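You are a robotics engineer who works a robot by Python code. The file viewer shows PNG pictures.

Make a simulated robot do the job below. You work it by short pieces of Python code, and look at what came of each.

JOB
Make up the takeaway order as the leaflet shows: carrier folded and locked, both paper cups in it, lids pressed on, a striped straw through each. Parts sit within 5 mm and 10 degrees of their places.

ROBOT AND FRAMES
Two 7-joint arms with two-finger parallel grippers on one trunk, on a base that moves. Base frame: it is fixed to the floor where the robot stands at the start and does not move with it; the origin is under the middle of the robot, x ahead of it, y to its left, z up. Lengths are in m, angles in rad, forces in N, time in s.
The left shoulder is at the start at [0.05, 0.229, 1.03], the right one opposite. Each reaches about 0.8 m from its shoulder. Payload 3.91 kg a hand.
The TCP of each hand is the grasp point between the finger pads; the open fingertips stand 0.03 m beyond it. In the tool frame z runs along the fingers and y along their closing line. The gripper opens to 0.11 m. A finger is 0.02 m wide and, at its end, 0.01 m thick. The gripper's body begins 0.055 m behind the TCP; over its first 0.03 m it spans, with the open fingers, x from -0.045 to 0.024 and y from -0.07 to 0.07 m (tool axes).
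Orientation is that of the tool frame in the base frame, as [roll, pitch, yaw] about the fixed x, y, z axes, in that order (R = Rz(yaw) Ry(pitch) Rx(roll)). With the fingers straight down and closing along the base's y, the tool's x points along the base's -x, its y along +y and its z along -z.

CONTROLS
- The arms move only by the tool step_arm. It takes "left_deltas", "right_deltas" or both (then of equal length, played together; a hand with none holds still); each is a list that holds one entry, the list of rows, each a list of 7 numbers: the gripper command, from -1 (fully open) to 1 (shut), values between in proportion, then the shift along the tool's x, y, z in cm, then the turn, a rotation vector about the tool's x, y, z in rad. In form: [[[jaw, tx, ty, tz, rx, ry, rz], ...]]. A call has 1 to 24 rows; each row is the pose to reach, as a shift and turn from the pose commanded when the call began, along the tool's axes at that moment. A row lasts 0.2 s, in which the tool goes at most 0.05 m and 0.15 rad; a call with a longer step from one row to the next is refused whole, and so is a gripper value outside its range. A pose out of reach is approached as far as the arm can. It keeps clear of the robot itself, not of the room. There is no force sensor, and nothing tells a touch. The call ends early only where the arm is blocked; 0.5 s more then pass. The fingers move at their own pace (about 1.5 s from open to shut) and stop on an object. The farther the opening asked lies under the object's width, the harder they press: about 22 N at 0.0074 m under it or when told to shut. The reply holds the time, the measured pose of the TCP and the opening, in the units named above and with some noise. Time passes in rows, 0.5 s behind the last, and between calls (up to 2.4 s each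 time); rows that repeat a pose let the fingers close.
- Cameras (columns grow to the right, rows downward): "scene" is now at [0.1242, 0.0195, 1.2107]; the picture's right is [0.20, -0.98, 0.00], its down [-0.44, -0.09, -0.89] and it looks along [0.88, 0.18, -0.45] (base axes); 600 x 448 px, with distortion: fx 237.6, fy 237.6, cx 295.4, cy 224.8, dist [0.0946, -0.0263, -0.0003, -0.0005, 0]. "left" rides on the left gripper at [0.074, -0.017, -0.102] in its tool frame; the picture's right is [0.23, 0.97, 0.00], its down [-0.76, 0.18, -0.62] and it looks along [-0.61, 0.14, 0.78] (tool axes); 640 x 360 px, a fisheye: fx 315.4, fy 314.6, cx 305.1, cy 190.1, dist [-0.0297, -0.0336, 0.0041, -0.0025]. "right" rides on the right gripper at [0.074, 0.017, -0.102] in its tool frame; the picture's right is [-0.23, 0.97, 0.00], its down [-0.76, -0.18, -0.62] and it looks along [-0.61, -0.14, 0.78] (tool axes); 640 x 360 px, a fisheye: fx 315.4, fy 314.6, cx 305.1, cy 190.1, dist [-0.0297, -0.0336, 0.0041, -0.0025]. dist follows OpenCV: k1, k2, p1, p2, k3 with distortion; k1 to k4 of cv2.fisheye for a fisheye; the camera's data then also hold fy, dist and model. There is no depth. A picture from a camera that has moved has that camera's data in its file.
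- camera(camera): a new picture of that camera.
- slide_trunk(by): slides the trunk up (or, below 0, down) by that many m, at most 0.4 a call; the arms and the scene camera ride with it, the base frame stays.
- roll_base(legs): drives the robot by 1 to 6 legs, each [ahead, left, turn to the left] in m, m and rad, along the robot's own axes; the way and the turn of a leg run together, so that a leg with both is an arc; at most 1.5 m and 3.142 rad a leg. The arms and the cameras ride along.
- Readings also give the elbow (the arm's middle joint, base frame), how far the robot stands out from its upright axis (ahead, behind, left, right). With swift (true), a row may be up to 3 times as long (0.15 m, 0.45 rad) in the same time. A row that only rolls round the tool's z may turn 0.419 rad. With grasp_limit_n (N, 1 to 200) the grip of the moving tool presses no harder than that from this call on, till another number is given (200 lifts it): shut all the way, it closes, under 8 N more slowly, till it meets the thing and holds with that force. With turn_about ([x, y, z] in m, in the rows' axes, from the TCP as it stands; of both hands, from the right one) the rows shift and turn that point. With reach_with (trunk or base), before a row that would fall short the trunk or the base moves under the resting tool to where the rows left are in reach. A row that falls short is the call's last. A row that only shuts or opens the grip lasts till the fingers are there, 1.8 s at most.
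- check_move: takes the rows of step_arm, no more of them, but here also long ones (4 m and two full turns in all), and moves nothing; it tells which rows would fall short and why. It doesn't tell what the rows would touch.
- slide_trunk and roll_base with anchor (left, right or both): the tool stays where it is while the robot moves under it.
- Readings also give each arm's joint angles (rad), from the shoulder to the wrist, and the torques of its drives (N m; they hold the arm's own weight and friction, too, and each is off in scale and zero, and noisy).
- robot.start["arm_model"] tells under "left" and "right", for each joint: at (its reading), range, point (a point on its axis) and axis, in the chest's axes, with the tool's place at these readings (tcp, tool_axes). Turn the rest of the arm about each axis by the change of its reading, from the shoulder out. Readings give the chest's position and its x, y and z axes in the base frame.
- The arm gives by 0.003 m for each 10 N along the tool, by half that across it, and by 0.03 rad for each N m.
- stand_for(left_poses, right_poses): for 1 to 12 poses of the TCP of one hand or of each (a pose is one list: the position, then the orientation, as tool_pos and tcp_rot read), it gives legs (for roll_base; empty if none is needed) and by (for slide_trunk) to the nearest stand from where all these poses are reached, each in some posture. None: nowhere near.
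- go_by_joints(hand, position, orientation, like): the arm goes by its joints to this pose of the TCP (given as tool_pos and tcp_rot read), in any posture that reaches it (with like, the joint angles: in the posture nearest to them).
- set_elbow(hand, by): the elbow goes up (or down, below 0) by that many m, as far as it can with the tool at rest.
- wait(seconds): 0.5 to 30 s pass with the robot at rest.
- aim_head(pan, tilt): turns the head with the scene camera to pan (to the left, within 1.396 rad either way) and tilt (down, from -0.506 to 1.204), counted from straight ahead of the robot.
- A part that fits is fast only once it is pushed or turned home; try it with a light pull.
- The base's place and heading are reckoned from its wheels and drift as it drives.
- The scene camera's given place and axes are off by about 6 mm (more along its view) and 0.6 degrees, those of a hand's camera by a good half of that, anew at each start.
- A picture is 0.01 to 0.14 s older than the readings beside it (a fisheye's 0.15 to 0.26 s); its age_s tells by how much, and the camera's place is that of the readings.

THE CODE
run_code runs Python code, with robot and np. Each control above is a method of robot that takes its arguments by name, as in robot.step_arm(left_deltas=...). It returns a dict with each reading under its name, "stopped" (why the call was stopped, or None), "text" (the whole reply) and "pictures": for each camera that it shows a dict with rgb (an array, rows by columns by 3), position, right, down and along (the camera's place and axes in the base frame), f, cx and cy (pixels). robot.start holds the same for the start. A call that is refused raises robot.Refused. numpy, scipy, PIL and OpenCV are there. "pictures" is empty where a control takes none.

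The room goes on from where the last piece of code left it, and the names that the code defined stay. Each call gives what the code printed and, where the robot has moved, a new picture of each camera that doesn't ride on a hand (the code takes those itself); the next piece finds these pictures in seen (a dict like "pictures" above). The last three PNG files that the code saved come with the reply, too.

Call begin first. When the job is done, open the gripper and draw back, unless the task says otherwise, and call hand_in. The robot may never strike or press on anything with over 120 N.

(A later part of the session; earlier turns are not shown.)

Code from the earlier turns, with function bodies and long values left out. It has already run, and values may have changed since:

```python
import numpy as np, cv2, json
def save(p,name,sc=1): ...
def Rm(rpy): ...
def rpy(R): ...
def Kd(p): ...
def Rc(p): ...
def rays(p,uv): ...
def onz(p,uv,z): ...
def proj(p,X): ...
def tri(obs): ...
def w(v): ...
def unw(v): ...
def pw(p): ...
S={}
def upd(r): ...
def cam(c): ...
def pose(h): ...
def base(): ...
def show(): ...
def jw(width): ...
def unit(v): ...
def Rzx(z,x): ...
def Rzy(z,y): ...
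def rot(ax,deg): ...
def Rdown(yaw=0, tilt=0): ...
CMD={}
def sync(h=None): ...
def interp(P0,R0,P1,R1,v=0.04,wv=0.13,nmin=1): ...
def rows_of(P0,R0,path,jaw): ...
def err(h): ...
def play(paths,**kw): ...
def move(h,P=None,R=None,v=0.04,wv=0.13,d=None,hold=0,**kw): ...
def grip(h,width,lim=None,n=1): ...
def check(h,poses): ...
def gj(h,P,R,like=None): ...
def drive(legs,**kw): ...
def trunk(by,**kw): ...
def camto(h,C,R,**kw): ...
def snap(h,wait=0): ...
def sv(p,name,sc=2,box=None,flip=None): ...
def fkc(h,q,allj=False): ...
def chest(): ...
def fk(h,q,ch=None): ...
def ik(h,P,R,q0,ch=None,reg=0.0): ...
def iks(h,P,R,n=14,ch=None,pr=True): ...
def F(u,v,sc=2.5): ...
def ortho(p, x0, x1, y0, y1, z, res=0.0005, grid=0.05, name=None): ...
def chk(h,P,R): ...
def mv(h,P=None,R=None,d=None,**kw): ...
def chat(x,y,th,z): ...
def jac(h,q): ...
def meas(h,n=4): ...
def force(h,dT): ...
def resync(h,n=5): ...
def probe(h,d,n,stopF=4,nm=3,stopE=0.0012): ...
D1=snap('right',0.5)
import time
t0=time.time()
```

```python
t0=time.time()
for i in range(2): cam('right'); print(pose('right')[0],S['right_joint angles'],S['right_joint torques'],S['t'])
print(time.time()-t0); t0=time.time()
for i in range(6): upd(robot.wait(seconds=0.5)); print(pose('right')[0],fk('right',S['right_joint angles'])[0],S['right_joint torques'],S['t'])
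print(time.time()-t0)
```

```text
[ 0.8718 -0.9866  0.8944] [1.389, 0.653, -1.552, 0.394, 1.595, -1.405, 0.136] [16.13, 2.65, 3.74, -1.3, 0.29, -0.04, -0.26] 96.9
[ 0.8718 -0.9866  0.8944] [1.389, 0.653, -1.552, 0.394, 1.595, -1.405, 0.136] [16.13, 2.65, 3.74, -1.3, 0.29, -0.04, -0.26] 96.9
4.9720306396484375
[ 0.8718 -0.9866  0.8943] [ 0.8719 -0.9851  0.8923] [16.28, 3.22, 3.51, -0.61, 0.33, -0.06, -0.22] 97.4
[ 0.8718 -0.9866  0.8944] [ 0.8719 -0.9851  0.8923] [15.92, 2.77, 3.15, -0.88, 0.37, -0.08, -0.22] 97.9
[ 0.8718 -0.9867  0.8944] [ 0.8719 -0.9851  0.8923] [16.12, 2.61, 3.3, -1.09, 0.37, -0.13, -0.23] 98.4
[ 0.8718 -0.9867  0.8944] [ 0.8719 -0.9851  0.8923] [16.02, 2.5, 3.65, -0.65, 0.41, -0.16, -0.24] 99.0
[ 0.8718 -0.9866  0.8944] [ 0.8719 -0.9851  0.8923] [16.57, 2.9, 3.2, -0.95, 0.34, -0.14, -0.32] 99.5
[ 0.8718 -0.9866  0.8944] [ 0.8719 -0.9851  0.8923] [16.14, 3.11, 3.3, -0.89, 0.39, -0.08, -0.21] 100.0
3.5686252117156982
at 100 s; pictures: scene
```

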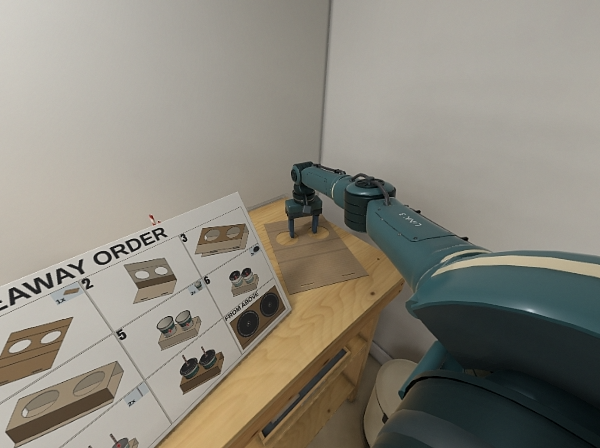

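```python
def meas(h,n=4):
    T=[]
    for i in range(n):
        upd(robot.wait(seconds=0.5)); T.append(S[h+'_joint torques'])
    P,R=pose(h)
    return P,R,np.mean(T,0)
def probe(h,d,n,stopF=3,nm=3):
    P,R,T0=meas(h,nm); d=np.array(d,float); u=unit(d)
    for i in range(n):
        if not move(h,d=d): break
        P,R,T=meas(h,nm); Fv=force(h,T-T0)
        print(i,'cmd',CMD[h][0],'meas',P,'fk',fk(h,S[h+'_joint angles'])[0],'F',np.round(Fv,1))
        if -Fv@u>stopF: break
probe('right',[0,0,-0.001],6,stopF=3,nm=4)
```

```text
0 cmd [ 0.8712 -0.9865  0.891 ] meas [ 0.8719 -0.986   0.8915] fk [ 0.8721 -0.9857  0.8918] F [ 0.2 -0.1 -0.3]
1 cmd [ 0.8712 -0.9865  0.89  ] meas [ 0.8719 -0.9857  0.8919] fk [ 0.872  -0.9859  0.8906] F [ 0.3 -0.2 -0.1]
2 cmd [ 0.8712 -0.9865  0.889 ] meas [ 0.8711 -0.9869  0.8906] fk [ 0.8715 -0.9861  0.8899] F [0.3 0.2 0.6]
3 cmd [ 0.8712 -0.9865  0.888 ] meas [ 0.8709 -0.9871  0.8905] fk [ 0.8716 -0.9858  0.8895] F [1.7 1.1 2.4]
4 cmd [ 0.8712 -0.9865  0.887 ] meas [ 0.8709 -0.9871  0.8904] fk [ 0.871  -0.9873  0.8898] F [1.  0.6 4.1]
at 115 s; pictures: scene
```

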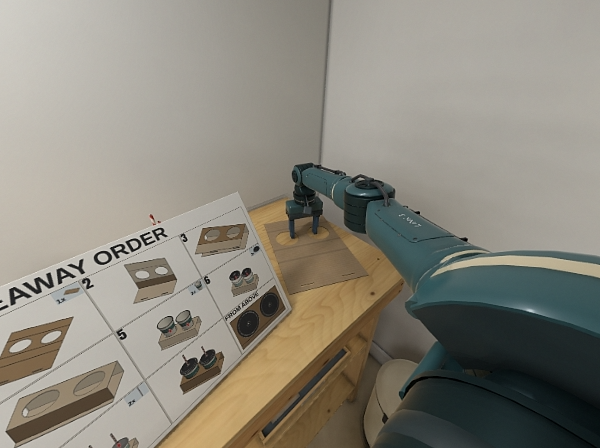

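```python
move('right',[0.8712,-0.9865,0.8890])
grip('right',0.0,lim=10)
D1=snap('right',0.5); sv(D1,'a.png',2.5,flip=True); show()
```

```text
right width 0.0375
left [0.4089 0.0005 1.2902] z [-0.001  -0.0006 -1.    ] y [ 0.0074  1.     -0.0006] w 0.1102 elb [ 0.5432 -0.2624  1.4152] q [ 2.41 -0.07  1.06  1.84  0.6   1.73  1.05]
right [ 0.8712 -0.9883  0.8903] z [-0.0018 -0.0042 -1.    ] y [ 0.3953  0.9185 -0.0046] w 0.0375 elb [ 0.5919 -0.8868  1.1308] q [ 1.38  0.65 -1.55  0.39  1.59 -1.4   0.13]
base [ 0.2919 -0.4846 -0.012 ] chest [ 0.2918 -0.4827  1.1784] t 117.6 out [0.631, 0.295, 0.555, 0.56]
at 118 s; pictures: scene, a.png
```

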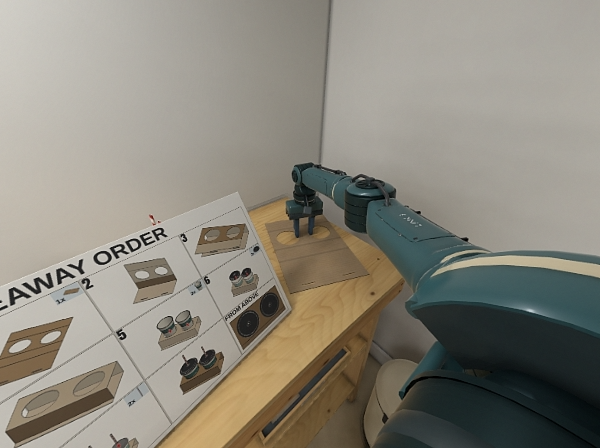

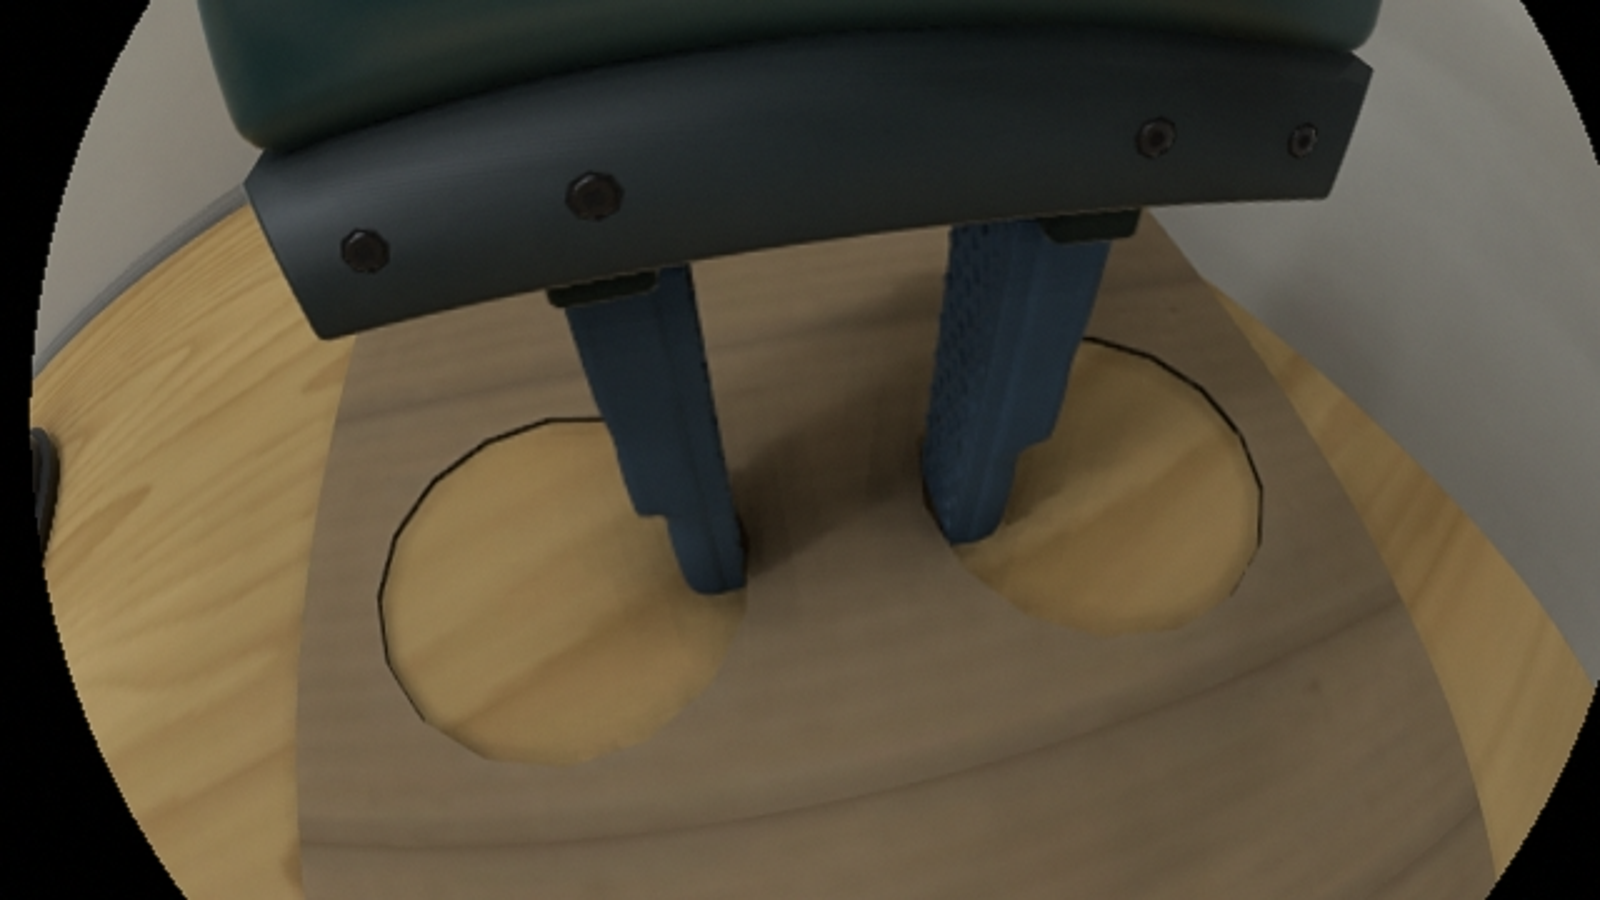

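```python
z=0.8905
move('right',[0.8712,-0.9865,z])
ok=mv('right',[0.78,-1.025,z],Rdown(-40),v=0.012,wv=0.05)
print(S['right_gripper_width'],pose('right')[0])
s1=cam('scene'); ortho(s1,0.45,1.1,-1.25,-0.7,0.862,0.0008,name='a.png')
if ok and S['right_gripper_width']>0.03:
    ok=mv('right',[0.69,-1.045,z],Rdown(-65),v=0.012,wv=0.05)
    print(S['right_gripper_width'],pose('right')[0])
    s1=cam('scene'); ortho(s1,0.45,1.1,-1.25,-0.7,0.862,0.0008,name='b.png')
```

```text
0.0374 [ 0.7796 -1.026   0.8912]
0.0374 [ 0.6898 -1.0448  0.8917]
at 123 s; pictures: scene, a.png, b.png
```

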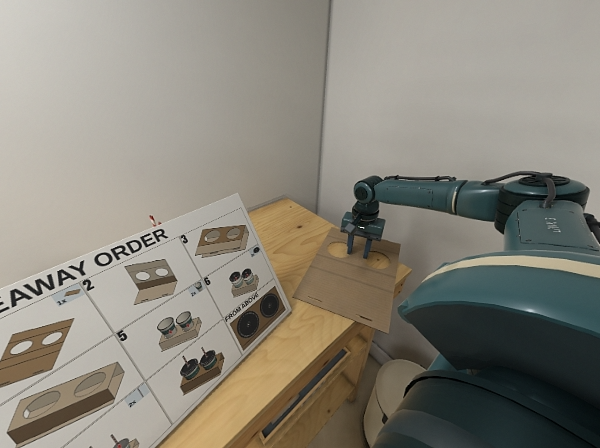

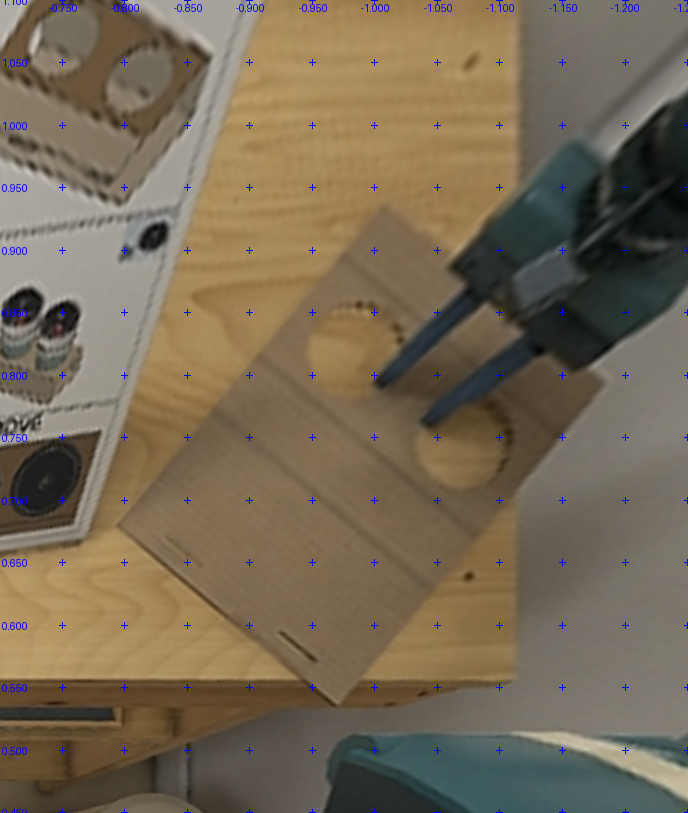

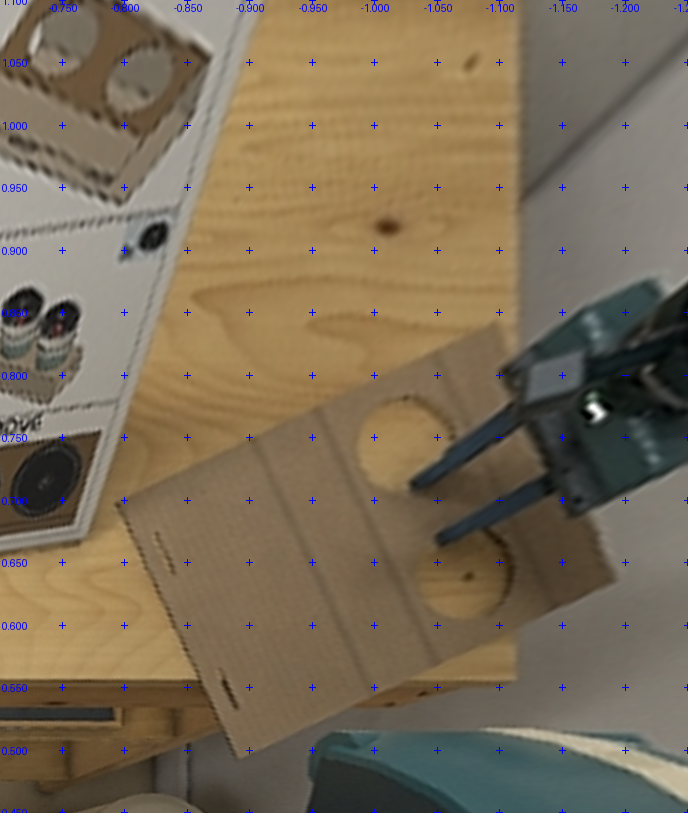

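```python
ok=mv('right',[0.628,-1.022,z],Rdown(-90),v=0.012,wv=0.05)
print(S['right_gripper_width'],pose('right')[0])
move('right',d=[0,0,-0.001])
grip('right',0.06)
move('right',d=[0,0,0.03],v=0.02)
grip('right',0.11)
mv('right',[0.60,-0.93,1.10],Rdown(-90))
C1=snap('right',0.5)
ortho(C1,0.45,0.8,-1.2,-0.75,0.862,0.0004,grid=0.025,name='b.png');show()
```

```text
0.0374 [ 0.6281 -1.0216  0.8929]
right width 0.0604
right width 0.1099
left [0.4089 0.0005 1.2902] z [-0.001  -0.0006 -1.    ] y [ 0.0074  1.     -0.0006] w 0.1102 elb [ 0.5446 -0.2592  1.4127] q [ 2.42 -0.07  1.06  1.83  0.6   1.74  1.05]
right [ 0.5998 -0.9305  1.1021] z [ 0.0016 -0.005  -1.    ] y [ 1.     -0.0018  0.0016] w 0.1099 elb [ 0.3386 -1.0238  1.1822] q [ 1.51  1.63 -1.11  2.02  1.75 -1.93  1.98]
base [ 0.2919 -0.4846 -0.012 ] chest [ 0.2917 -0.4827  1.1736] t 130.2 out [0.382, 0.295, 0.555, 0.598]
at 130 s; pictures: scene, b.png
```

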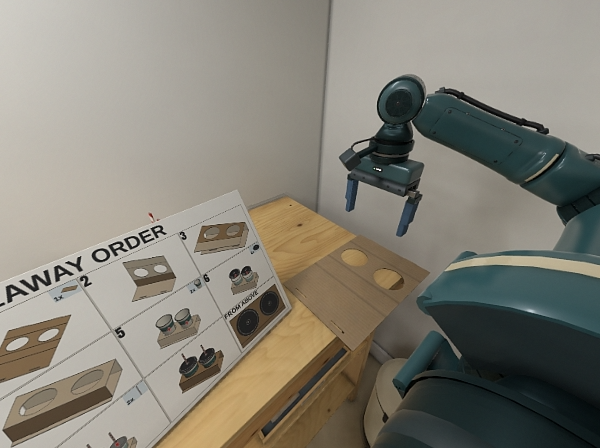

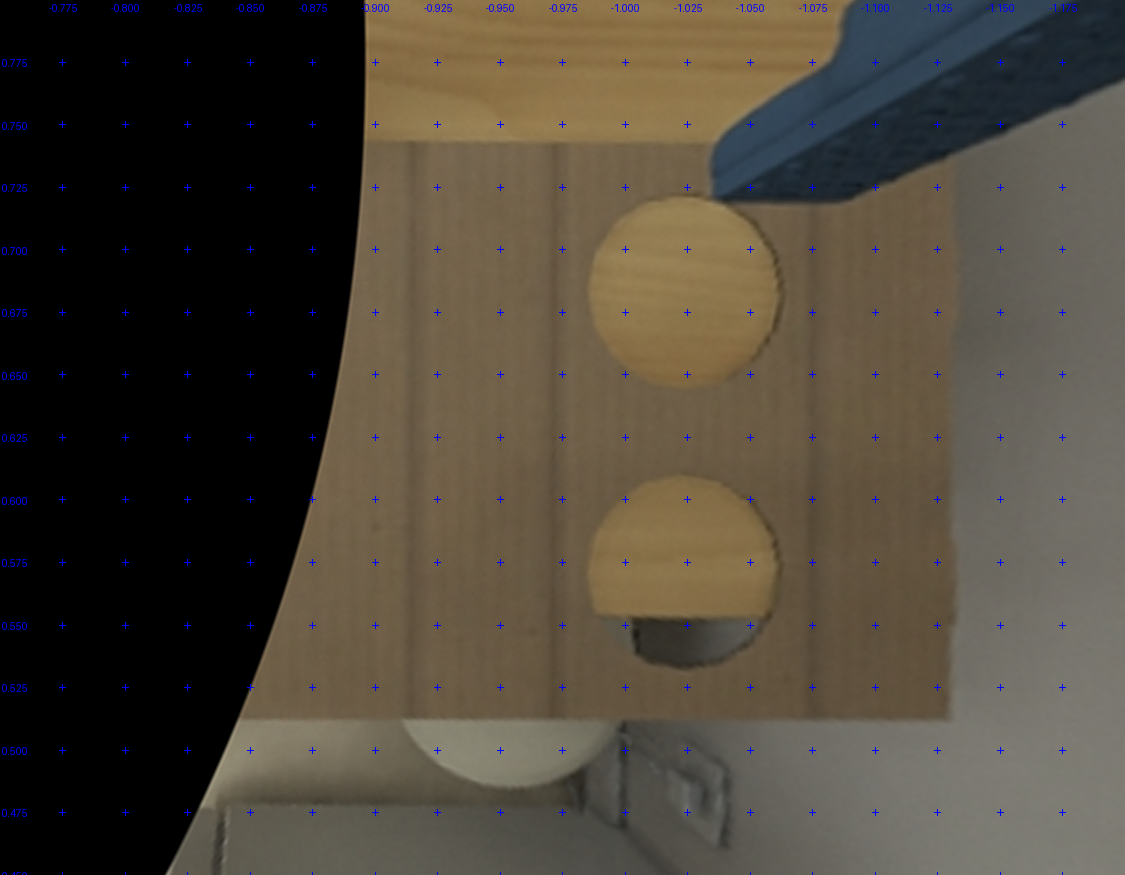

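```python
drive([[-0.12,0.06,0]])
Ra=Rzy([1,0,0],[0,0,1]); Rb=Rzy([1,0,0],[0,0,-1]); print(Ra[:,0],Rb[:,0])
for R in (Ra,Rb):
    iks('right',[0.516,-0.943,0.861],R,n=12); print()
```

```text
base [ 0.1751 -0.426  -0.011 ]
[0. 1. 0.] [ 0. -1.  0.]
[-0.06  1.53 -1.17  1.67  1.59  1.23  1.44] margin 0.78 elbow [ 0.23 -0.96  1.14]
[-0.05  1.53 -1.18  1.67 -1.55 -1.23 -1.71] margin 0.78 elbow [ 0.23 -0.96  1.14]
[-0.27  0.1   0.95  1.67  1.83 -0.93  0.02] margin 0.50 elbow [ 0.15 -0.7   0.87]
[-0.92  1.    0.21  1.67 -2.18 -0.69 -1.51] margin 0.23 elbow [ 0.1  -0.91  1.06]

[-0.06  1.53 -1.17  1.67  1.59  1.23 -1.71] margin 0.78 elbow [ 0.23 -0.96  1.14]
[-0.05  1.53 -1.18  1.67 -1.55 -1.23  1.44] margin 0.78 elbow [ 0.23 -0.96  1.14]
[-0.39  0.19  0.83  1.67 -1.13  0.79 -0.05] margin 0.59 elbow [ 0.12 -0.73  0.89]
[ 2.74  1.62  2.33  1.67  1.58  1.21 -1.71] margin 0.23 elbow [ 0.22 -0.96  1.14]
[-0.58  0.4   0.62  1.67  2.49 -0.57  2.81] margin 0.19 elbow [ 0.08 -0.78  0.93]
[ 0.65 -0.04  1.9   1.67  0.92 -1.88  2.98] margin 0.02 elbow [ 0.4  -0.66  0.92]
at 132 s; pictures: scene
```

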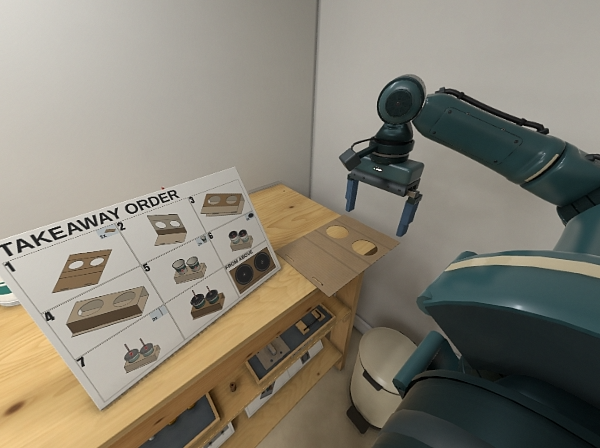

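```python
q,e,m=ik('right',[0.45,-0.943,1.02],Ra,np.array([-0.06,1.53,-1.17,1.67,1.59,1.23,1.44]),reg=0.02); print(q,e,m)
gj('right',[0.45,-0.943,1.02],Ra,like=q)
grip('right',0.045,lim=200)
mv('right',[0.455,-0.943,0.861],Ra)
show()
D1=snap('right',0.5); sv(D1,'a.png',2.5)
```

```text
[ 0.0919  2.1106 -1.4788  2.1272  1.6124  1.4005  1.5535] 0.0003389803727119752 0.38605854849692456
right width 0.0455
left [0.2918 0.0626 1.2904] z [-0.001  -0.0006 -1.    ] y [ 0.0074  1.     -0.0006] w 0.1102 elb [ 0.4235 -0.1998  1.411 ] q [ 2.42 -0.07  1.06  1.83  0.6   1.74  1.05]
right [ 0.4551 -0.9437  0.8605] z [1.     0.0042 0.0068] y [-0.0068  0.003   1.    ] w 0.0455 elb [ 0.2204 -0.9607  1.154 ] q [ 0.1   1.58 -1.52  1.7   1.58  1.43  1.44]
base [ 0.1747 -0.4258 -0.011 ] chest [ 0.1736 -0.4225  1.1736] t 139.8 out [0.323, 0.295, 0.555, 0.588]
at 140 s; pictures: scene, a.png
```

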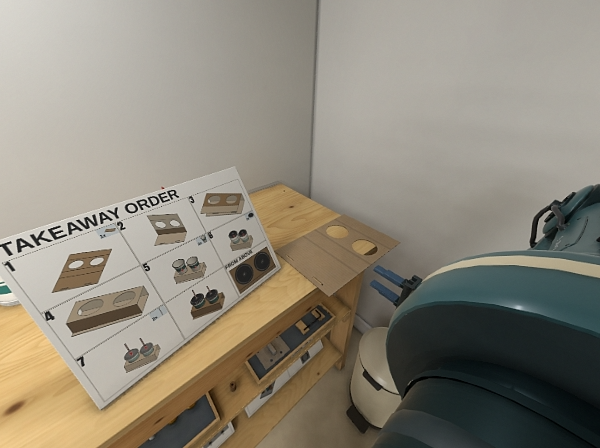

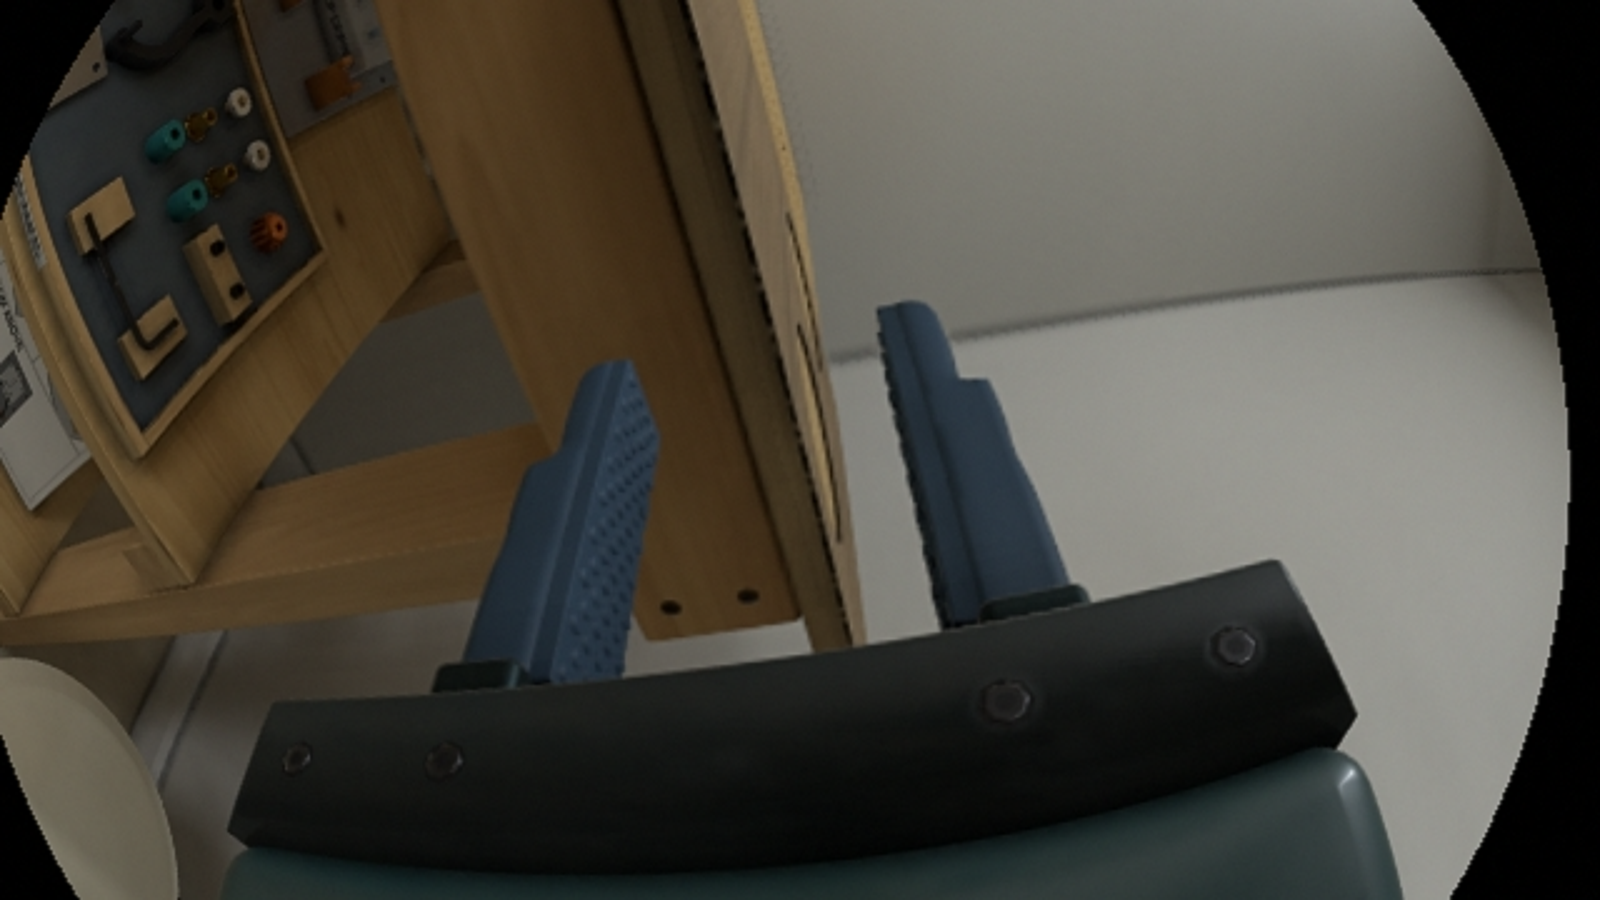

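```python
s1=cam('scene'); ortho(s1,0.45,0.8,-1.2,-0.75,0.862,0.0006,name='c.png')
mv('right',[0.515,-0.943,0.8615],Ra,v=0.015)
grip('right',0.0)
move('right',d=[0,0,0.04],v=0.008)
show()
D1=snap('right',0.5); sv(D1,'a.png',2.5)
s1=cam('scene'); sv(s1,'b.png',5,box=(240,170,460,340))
```

```text
right width 0.0014
left [0.2919 0.0624 1.2904] z [-0.001  -0.0006 -1.    ] y [ 0.0074  1.     -0.0006] w 0.1102 elb [ 0.4235 -0.1998  1.411 ] q [ 2.42 -0.07  1.05  1.83  0.6   1.74  1.05]
right [ 0.5146 -0.9424  0.9008] z [1.     0.0022 0.0018] y [-0.0018  0.001   1.    ] w 0.0013 elb [ 0.2174 -0.9616  1.181 ] q [ 0.19  1.66 -1.4   1.79  1.62  1.22  1.44]
base [ 0.1747 -0.4258 -0.011 ] chest [ 0.1737 -0.4227  1.1735] t 144.2 out [0.377, 0.295, 0.555, 0.59]
at 145 s; pictures: scene, c.png, a.png, b.png
```

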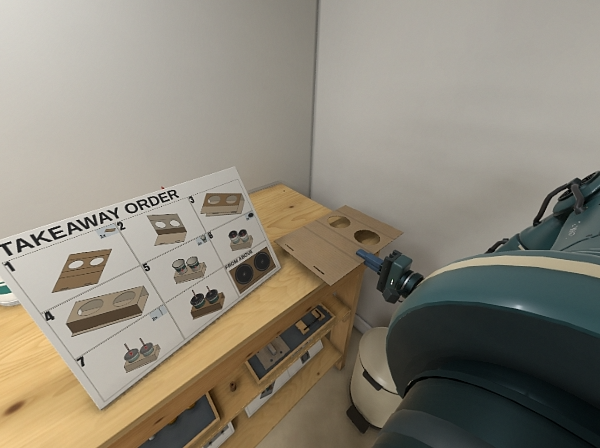

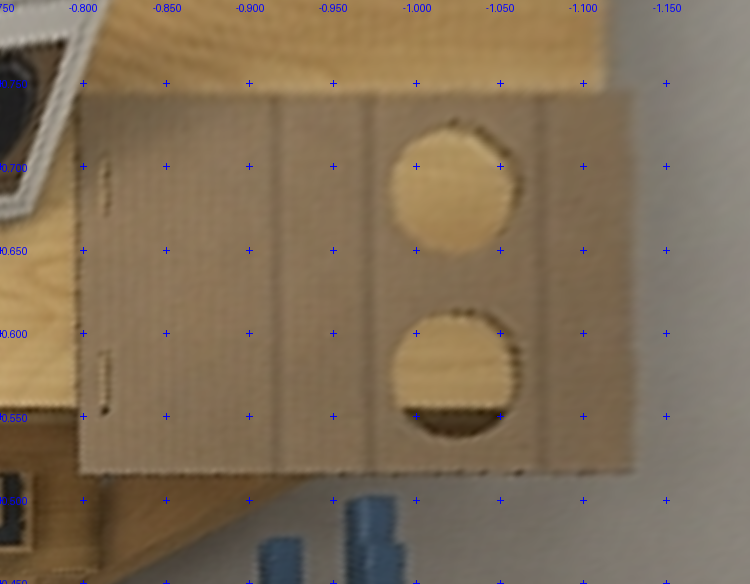

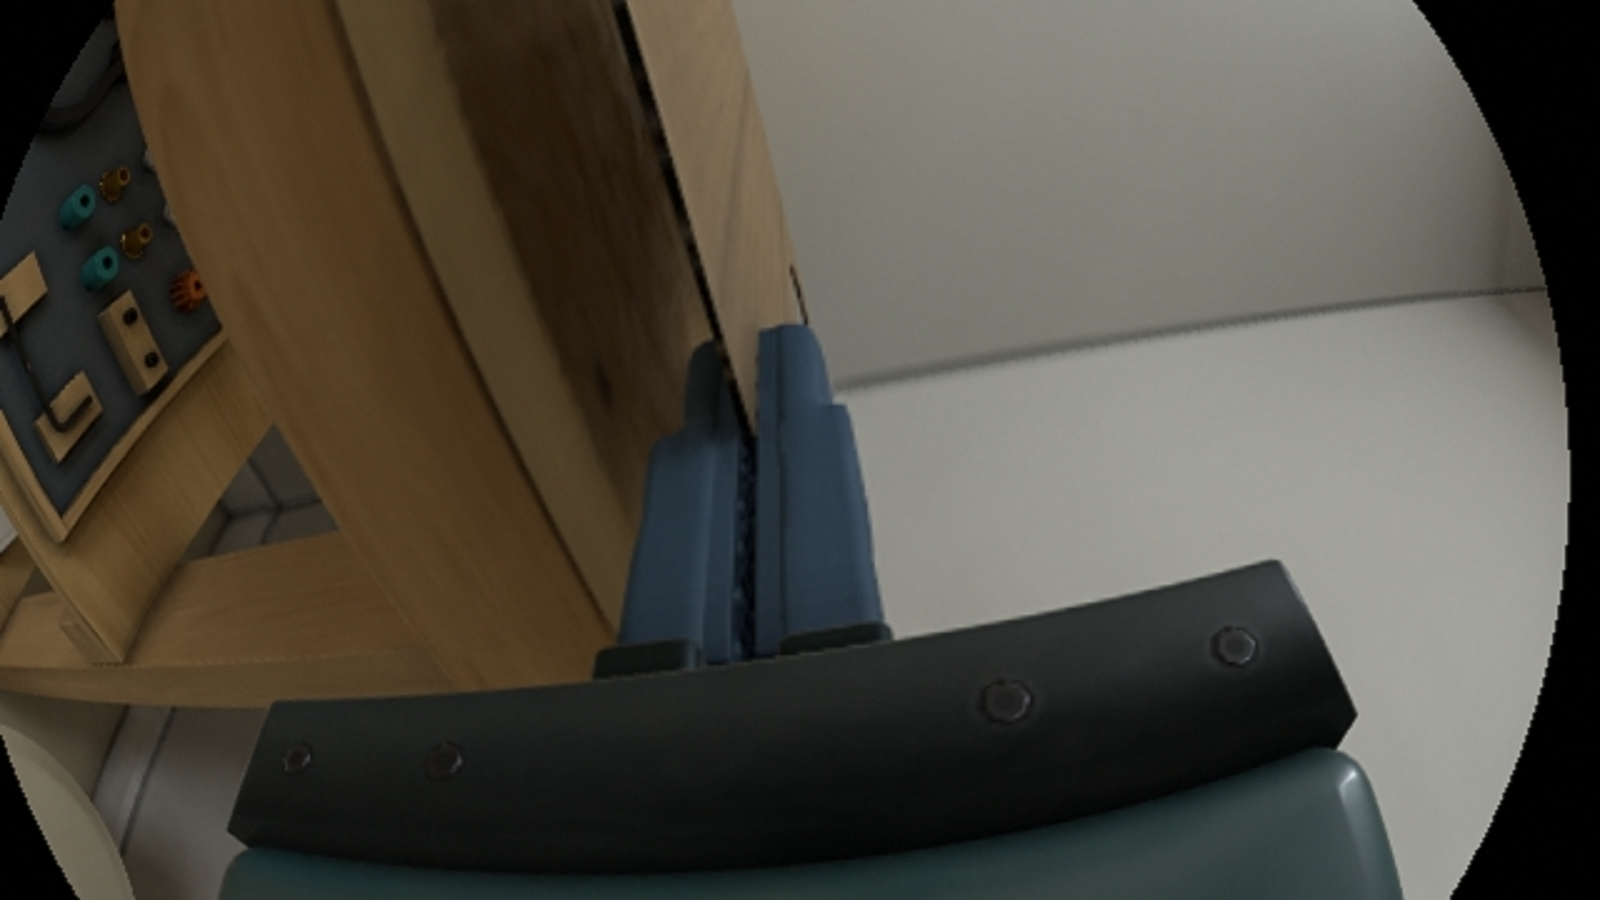

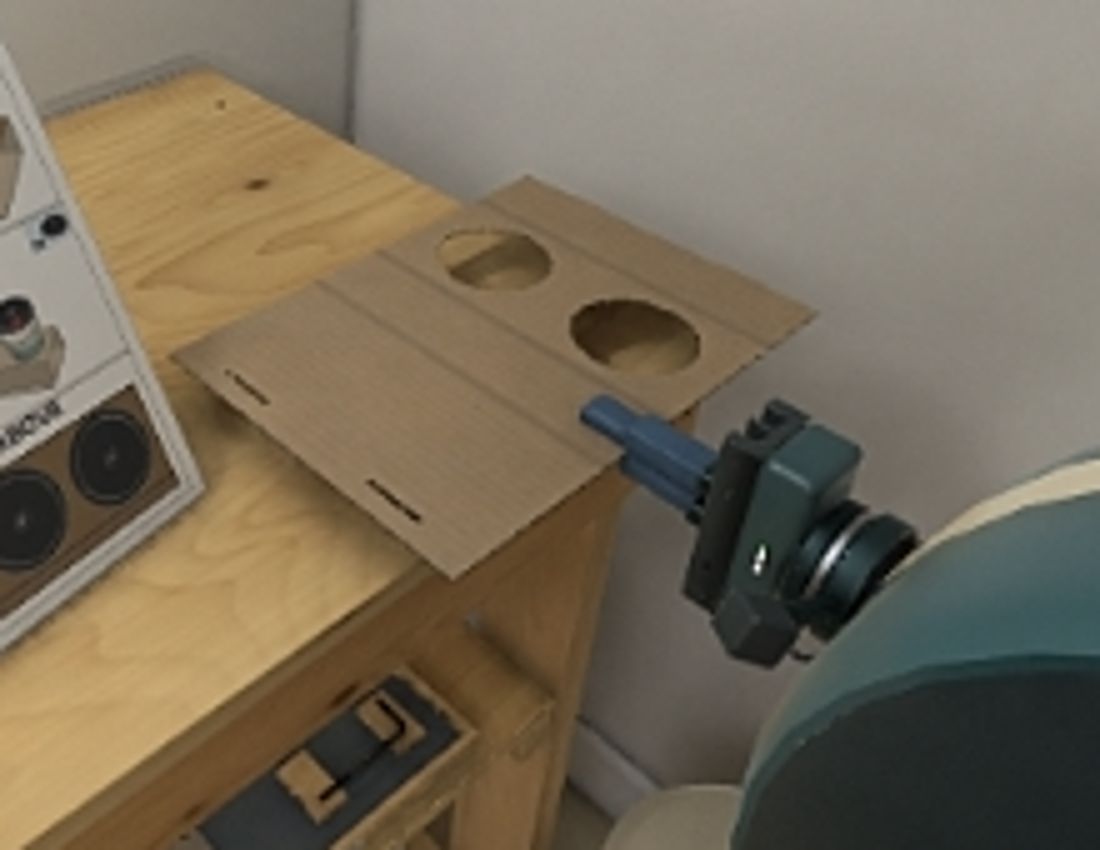

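```python
mv('right',[0.50,-0.93,1.0],Ra,v=0.025)
drive([[-0.11,0.04,0]])
upd(robot.aim_head(pan=-0.4,tilt=0.6))
sv(cam('scene'),'a.png',1.5)
drive([[0,0.59,0]])
show()
```

```text
base [ 0.0637 -0.3796 -0.011 ]
base [ 0.0703  0.1994 -0.014 ]
left [0.1923 0.6831 1.2899] z [ 0.      0.0006 -1.    ] y [0.0124 0.9999 0.0006] w 0.1102 elb [0.3267 0.4208 1.411 ] q [ 2.42 -0.07  1.06  1.83  0.6   1.74  1.05]
right [ 0.3965 -0.3121  1.001 ] z [ 1.     -0.0038  0.0028] y [-0.0028  0.      1.    ] w 0.0013 elb [ 0.0948 -0.3247  1.277 ] q [ 0.22  1.99 -1.39  2.09  1.68  1.2   1.46]
base [ 0.0703  0.1994 -0.014 ] chest [0.0703 0.1986 1.1748] t 154.2 out [0.362, 0.295, 0.556, 0.575]
at 154 s; pictures: scene, a.png
```

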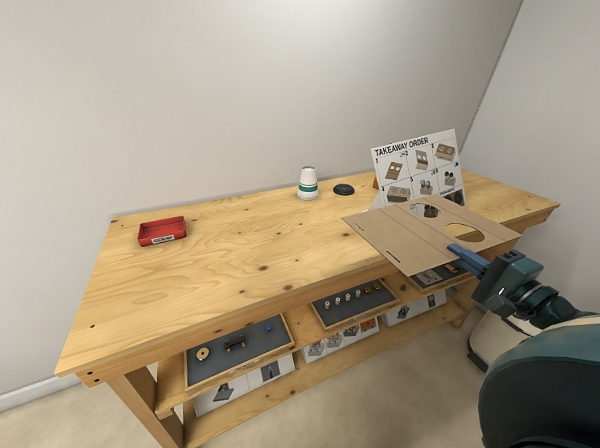

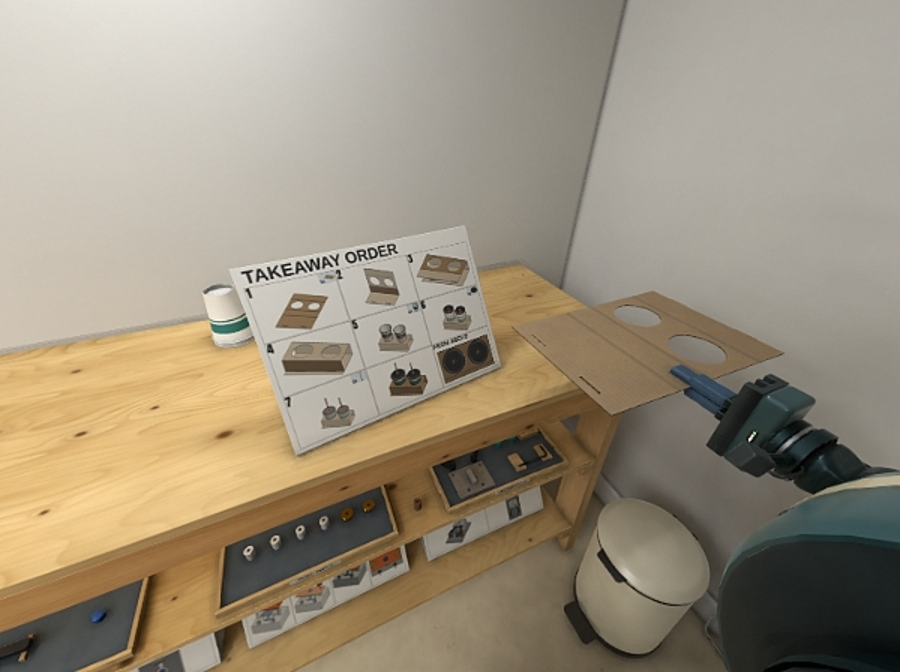

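```python
A_,B_,C_=0.0575,0.1025,0.0555
def chain(th,y1,z1=0.861,g=0.026):
    t=np.radians(np.cumsum(th)); dirs=np.c_[-np.cos(t),np.sin(t)]
    p1=np.array([y1,z1]); p2=p1+A_*dirs[0]; p3=p2+B_*dirs[1]; p4=p3+C_*dirs[2]; G=p3+g*dirs[2]
    return [p1,p2,p3,p4,G]
def foldpose(th,y1,x=0.515,z1=0.861,g=0.026,R0=None):
    G=chain(th,y1,z1,g)[4]
    return np.array([x,G[0],G[1]]),rot([1,0,0],-sum(th))@(Ra if R0 is None else R0)
TH_PATH=[(0,0,0),(10,10,30),(30,20,90),(60,30,110),(70,70,110),(60,110,100),(90,90,90)]
def simpath(h,poses,q,ch):
    out=[]
    for P,R in poses:
        q,e,m=ik(h,P,R,q,ch,reg=0.03); out.append((q,e,m))
    return out
for st in [(0.06,0.2,-0.35,1.12),(0.07,0.2,0,1.12)]:
    ch=chat(*st); print(st)
    poses=[foldpose(t,0.10) for t in TH_PATH]
    sol=iks('right',*poses[0],ch=ch,n=10,pr=False)
    for q0,m in sol:
        if q0[6]<0.8: continue
        o=simpath('right',poses,q0,ch)
        print(' start',np.round(q0,2),'end',np.round(o[-1][0],2),'minmargin %.2f maxerr %.3f'%(min(a[2] for a in o),max(a[1] for a in o)))
    iks('left',[0.63,0.219,0.892],Rdown(-90),ch=ch,n=10)
```

```text
(0.06, 0.2, -0.35, 1.12)
 start [-0.    0.18 -0.31  1.86  0.13 -0.22  1.61] end [ 0.82 -0.01 -1.67  1.66 -0.75 -1.36 -1.56] minmargin 0.37 maxerr 0.001
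[ 1.63  0.67 -1.77  1.46 -1.51  1.41  2.7 ] margin 0.30 elbow [0.49 0.48 1.13]
(0.07, 0.2, 0, 1.12)
 start [-0.38  0.17  0.1   2.11  0.19 -0.17  1.57] end [ 0.42  0.24 -1.26  1.91 -1.03 -1.36 -1.8 ] minmargin 0.07 maxerr 0.002
[ 1.56  0.1  -1.69  1.01  1.62 -1.46 -0.66] margin 0.51 elbow [0.43 0.44 1.11]
[ 1.6   0.1  -1.76  1.01 -1.45  1.42  2.47] margin 0.50 elbow [0.43 0.44 1.12]
at 154 s; pictures: none, as the robot has not moved
```

```python
def goto(x,y,th,**kw):
    b=base(); d=np.array([x-b[0],y-b[1]]); c,s=np.cos(b[2]),np.sin(b[2])
    legs=[]
    if np.linalg.norm(d)>0.004: legs.append([float(c*d[0]+s*d[1]),float(-s*d[0]+c*d[1]),0.])
    if abs(th-b[2])>0.005: legs.append([0.,0.,float(th-b[2])])
    if legs: drive(legs,**kw)
mv('right',[0.42,-0.1,1.02],Ra)
goto(0.06,0.25,-0.35)
upd(robot.aim_head(pan=0.1,tilt=0.75))
show()
iks('left',[0.60,0.25,1.12],Rdown(-30),n=12);print()
iks('left',[0.63,0.219,0.892],Rdown(-90),n=12);
```

```text
NOT MOVED: right hand would fall short: row 3 (row 3: joint 4 at its end (1 is at the shoulder); short by 0.054 m and 0.0 rad; the last pose is in reach with the trunk moved by 0.05 m; with reach_with the robot looks for a place from which the rows are in reach)
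base [ 0.0631  0.2473 -0.347 ]
left [0.3342 0.6642 1.2901] z [-0.0013  0.0022 -1.    ] y [0.3433 0.9392 0.0016] w 0.1102 elb [0.3734 0.3735 1.4116] q [ 2.42 -0.07  1.06  1.83  0.6   1.74  1.05]
right [ 0.1989 -0.3414  1.0002] z [ 0.9432 -0.3324  0.0008] y [-0.0011 -0.0007  1.    ] w 0.0013 elb [-0.0875 -0.2532  1.2782] q [ 0.22  1.99 -1.39  2.09  1.68  1.2   1.46]
base [ 0.0631  0.2473 -0.347 ] chest [0.061  0.2473 1.1732] t 157.9 out [0.362, 0.295, 0.555, 0.576]
[ 2.04  0.62 -1.83  1.48 -1.2   1.62 -2.49] margin 0.38 elbow [0.47 0.52 1.29]

[ 1.44  0.53 -1.66  1.32  1.5  -1.39 -0.41] margin 0.61 elbow [0.49 0.48 1.14]
[ 1.45  0.53 -1.67  1.32 -1.63  1.39  2.73] margin 0.28 elbow [0.49 0.48 1.14]
[ 0.77 -0.37  0.31  1.32  2.62  1.98  1.72] margin 0.02 elbow [0.35 0.27 0.98]
[ 0.77 -0.36  0.3   1.32 -0.51 -1.99 -1.41] margin 0.02 elbow [0.35 0.27 0.98]
at 158 s; pictures: scene
```

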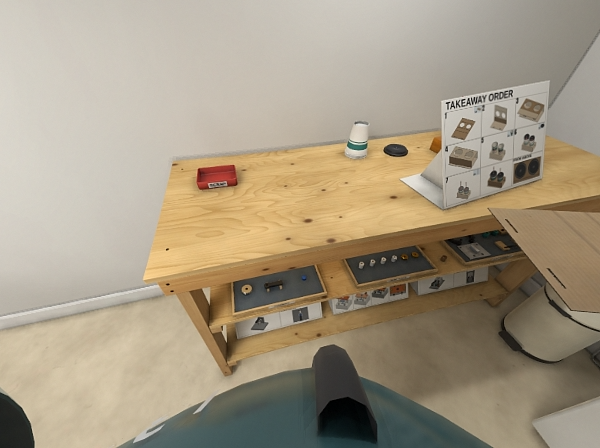

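```python
resync('right')
mv('right',[0.35,-0.2,0.95],Ra,v=0.03)
mv('right',[0.47,0.05,0.93],Ra,v=0.03)
q,e,m=ik('left',[0.58,0.36,1.06],Rdown(-90),np.array([1.44,0.53,-1.66,1.32,1.5,-1.39,-0.41]),reg=0.02); print(q,e,m)
gj('left',[0.58,0.36,1.06],Rdown(-90),like=q)
show()
D1=snap('left',0.5); sv(D1,'a.png',2.5,flip=True)
ortho(D1,0.45,0.85,-0.1,0.5,0.860,0.0005,grid=0.025,name='b.png');
```

```text
[ 1.8442  1.014  -1.6774  1.8021  1.74   -1.6601 -0.4326] 0.0002628386130297986 0.34705933802387734
left [0.58   0.3601 1.0607] z [-0.0006 -0.     -1.    ] y [ 1.      0.0022 -0.0006] w 0.1102 elb [0.4368 0.6223 1.2111] q [ 1.78  1.02 -1.59  1.8   1.71 -1.69 -0.42]
right [0.4719 0.0509 0.9292] z [ 1.     -0.0018  0.0028] y [-0.0028  0.002   1.    ] w 0.0013 elb [ 0.0907 -0.1787  0.9416] q [ 0.47  0.62 -1.26  2.04  2.2   0.92 -0.01]
base [ 0.0631  0.2473 -0.347 ] chest [0.0609 0.2472 1.1745] t 172.6 out [0.518, 0.295, 0.545, 0.458]
at 173 s; pictures: scene, a.png, b.png
```

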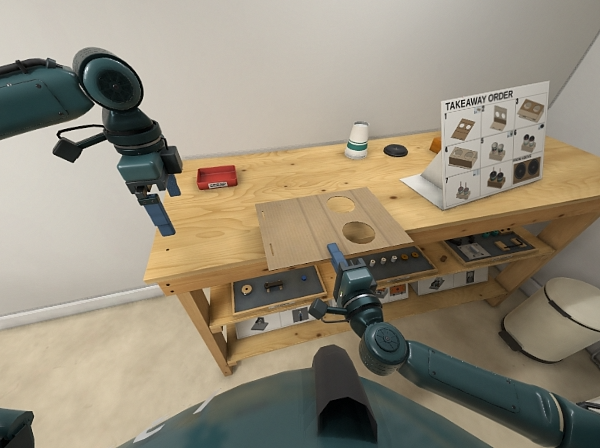

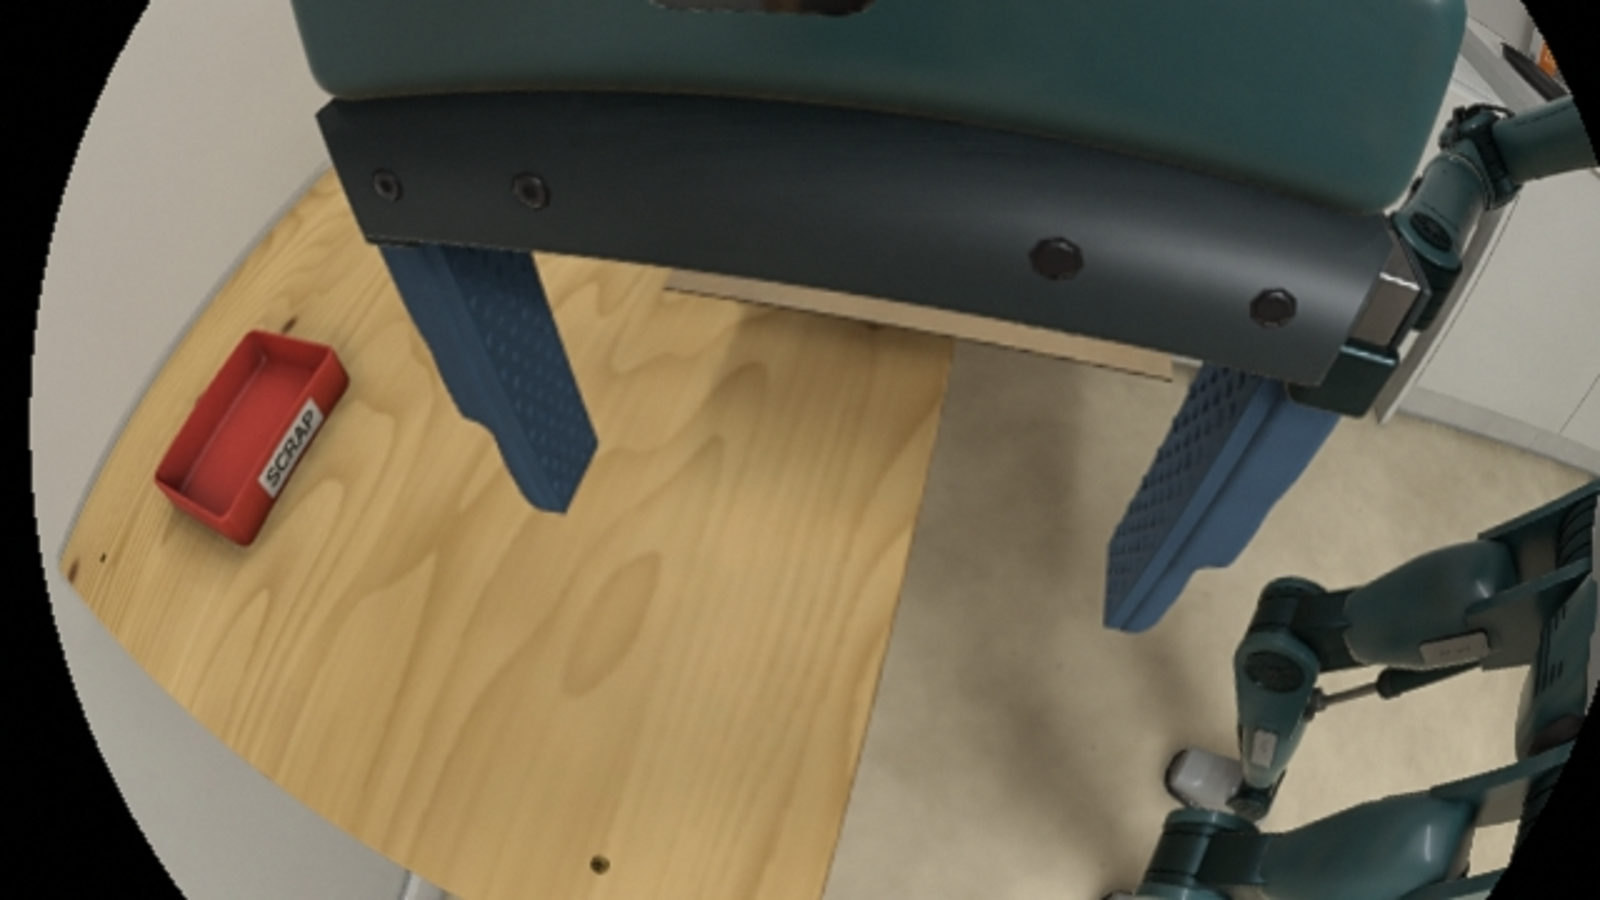

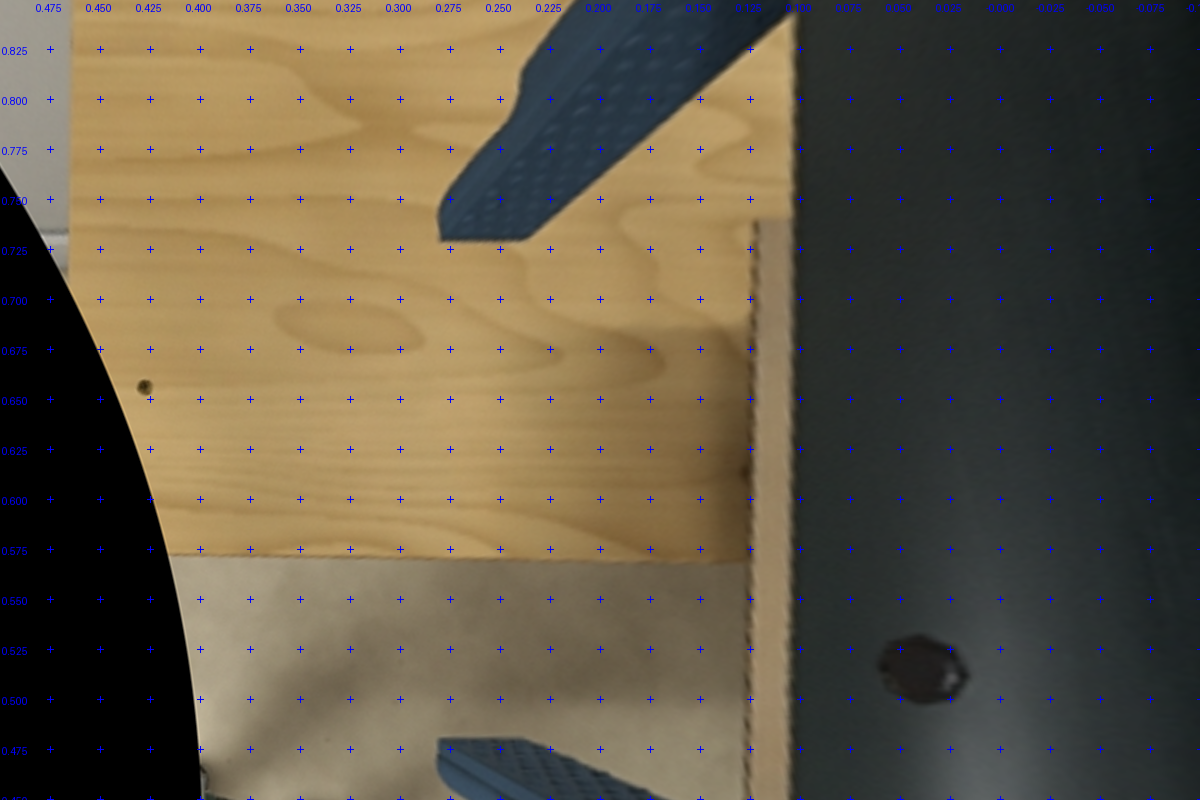

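```python
mv('right',[0.528,0.071,0.90],Ra,v=0.02)
move('right',[0.528,0.071,0.862],Ra,v=0.008)
show()
D1=snap('right',0.5); sv(D1,'a.png',2.5)
```

```text
left [0.58   0.36   1.0606] z [-0.0006 -0.     -1.    ] y [ 1.      0.0022 -0.0006] w 0.1102 elb [0.4368 0.6223 1.2111] q [ 1.77  1.02 -1.59  1.81  1.71 -1.69 -0.42]
right [0.5289 0.0711 0.8613] z [ 1.     -0.0018  0.0058] y [-0.0058 -0.001   1.    ] w 0.0013 elb [ 0.1216 -0.1297  0.9174] q [ 0.48  0.41 -1.27  1.65  2.01  0.81  0.2 ]
base [ 0.0631  0.2473 -0.347 ] chest [0.0609 0.2472 1.1745] t 175.7 out [0.531, 0.295, 0.545, 0.4]
at 176 s; pictures: scene, a.png
```

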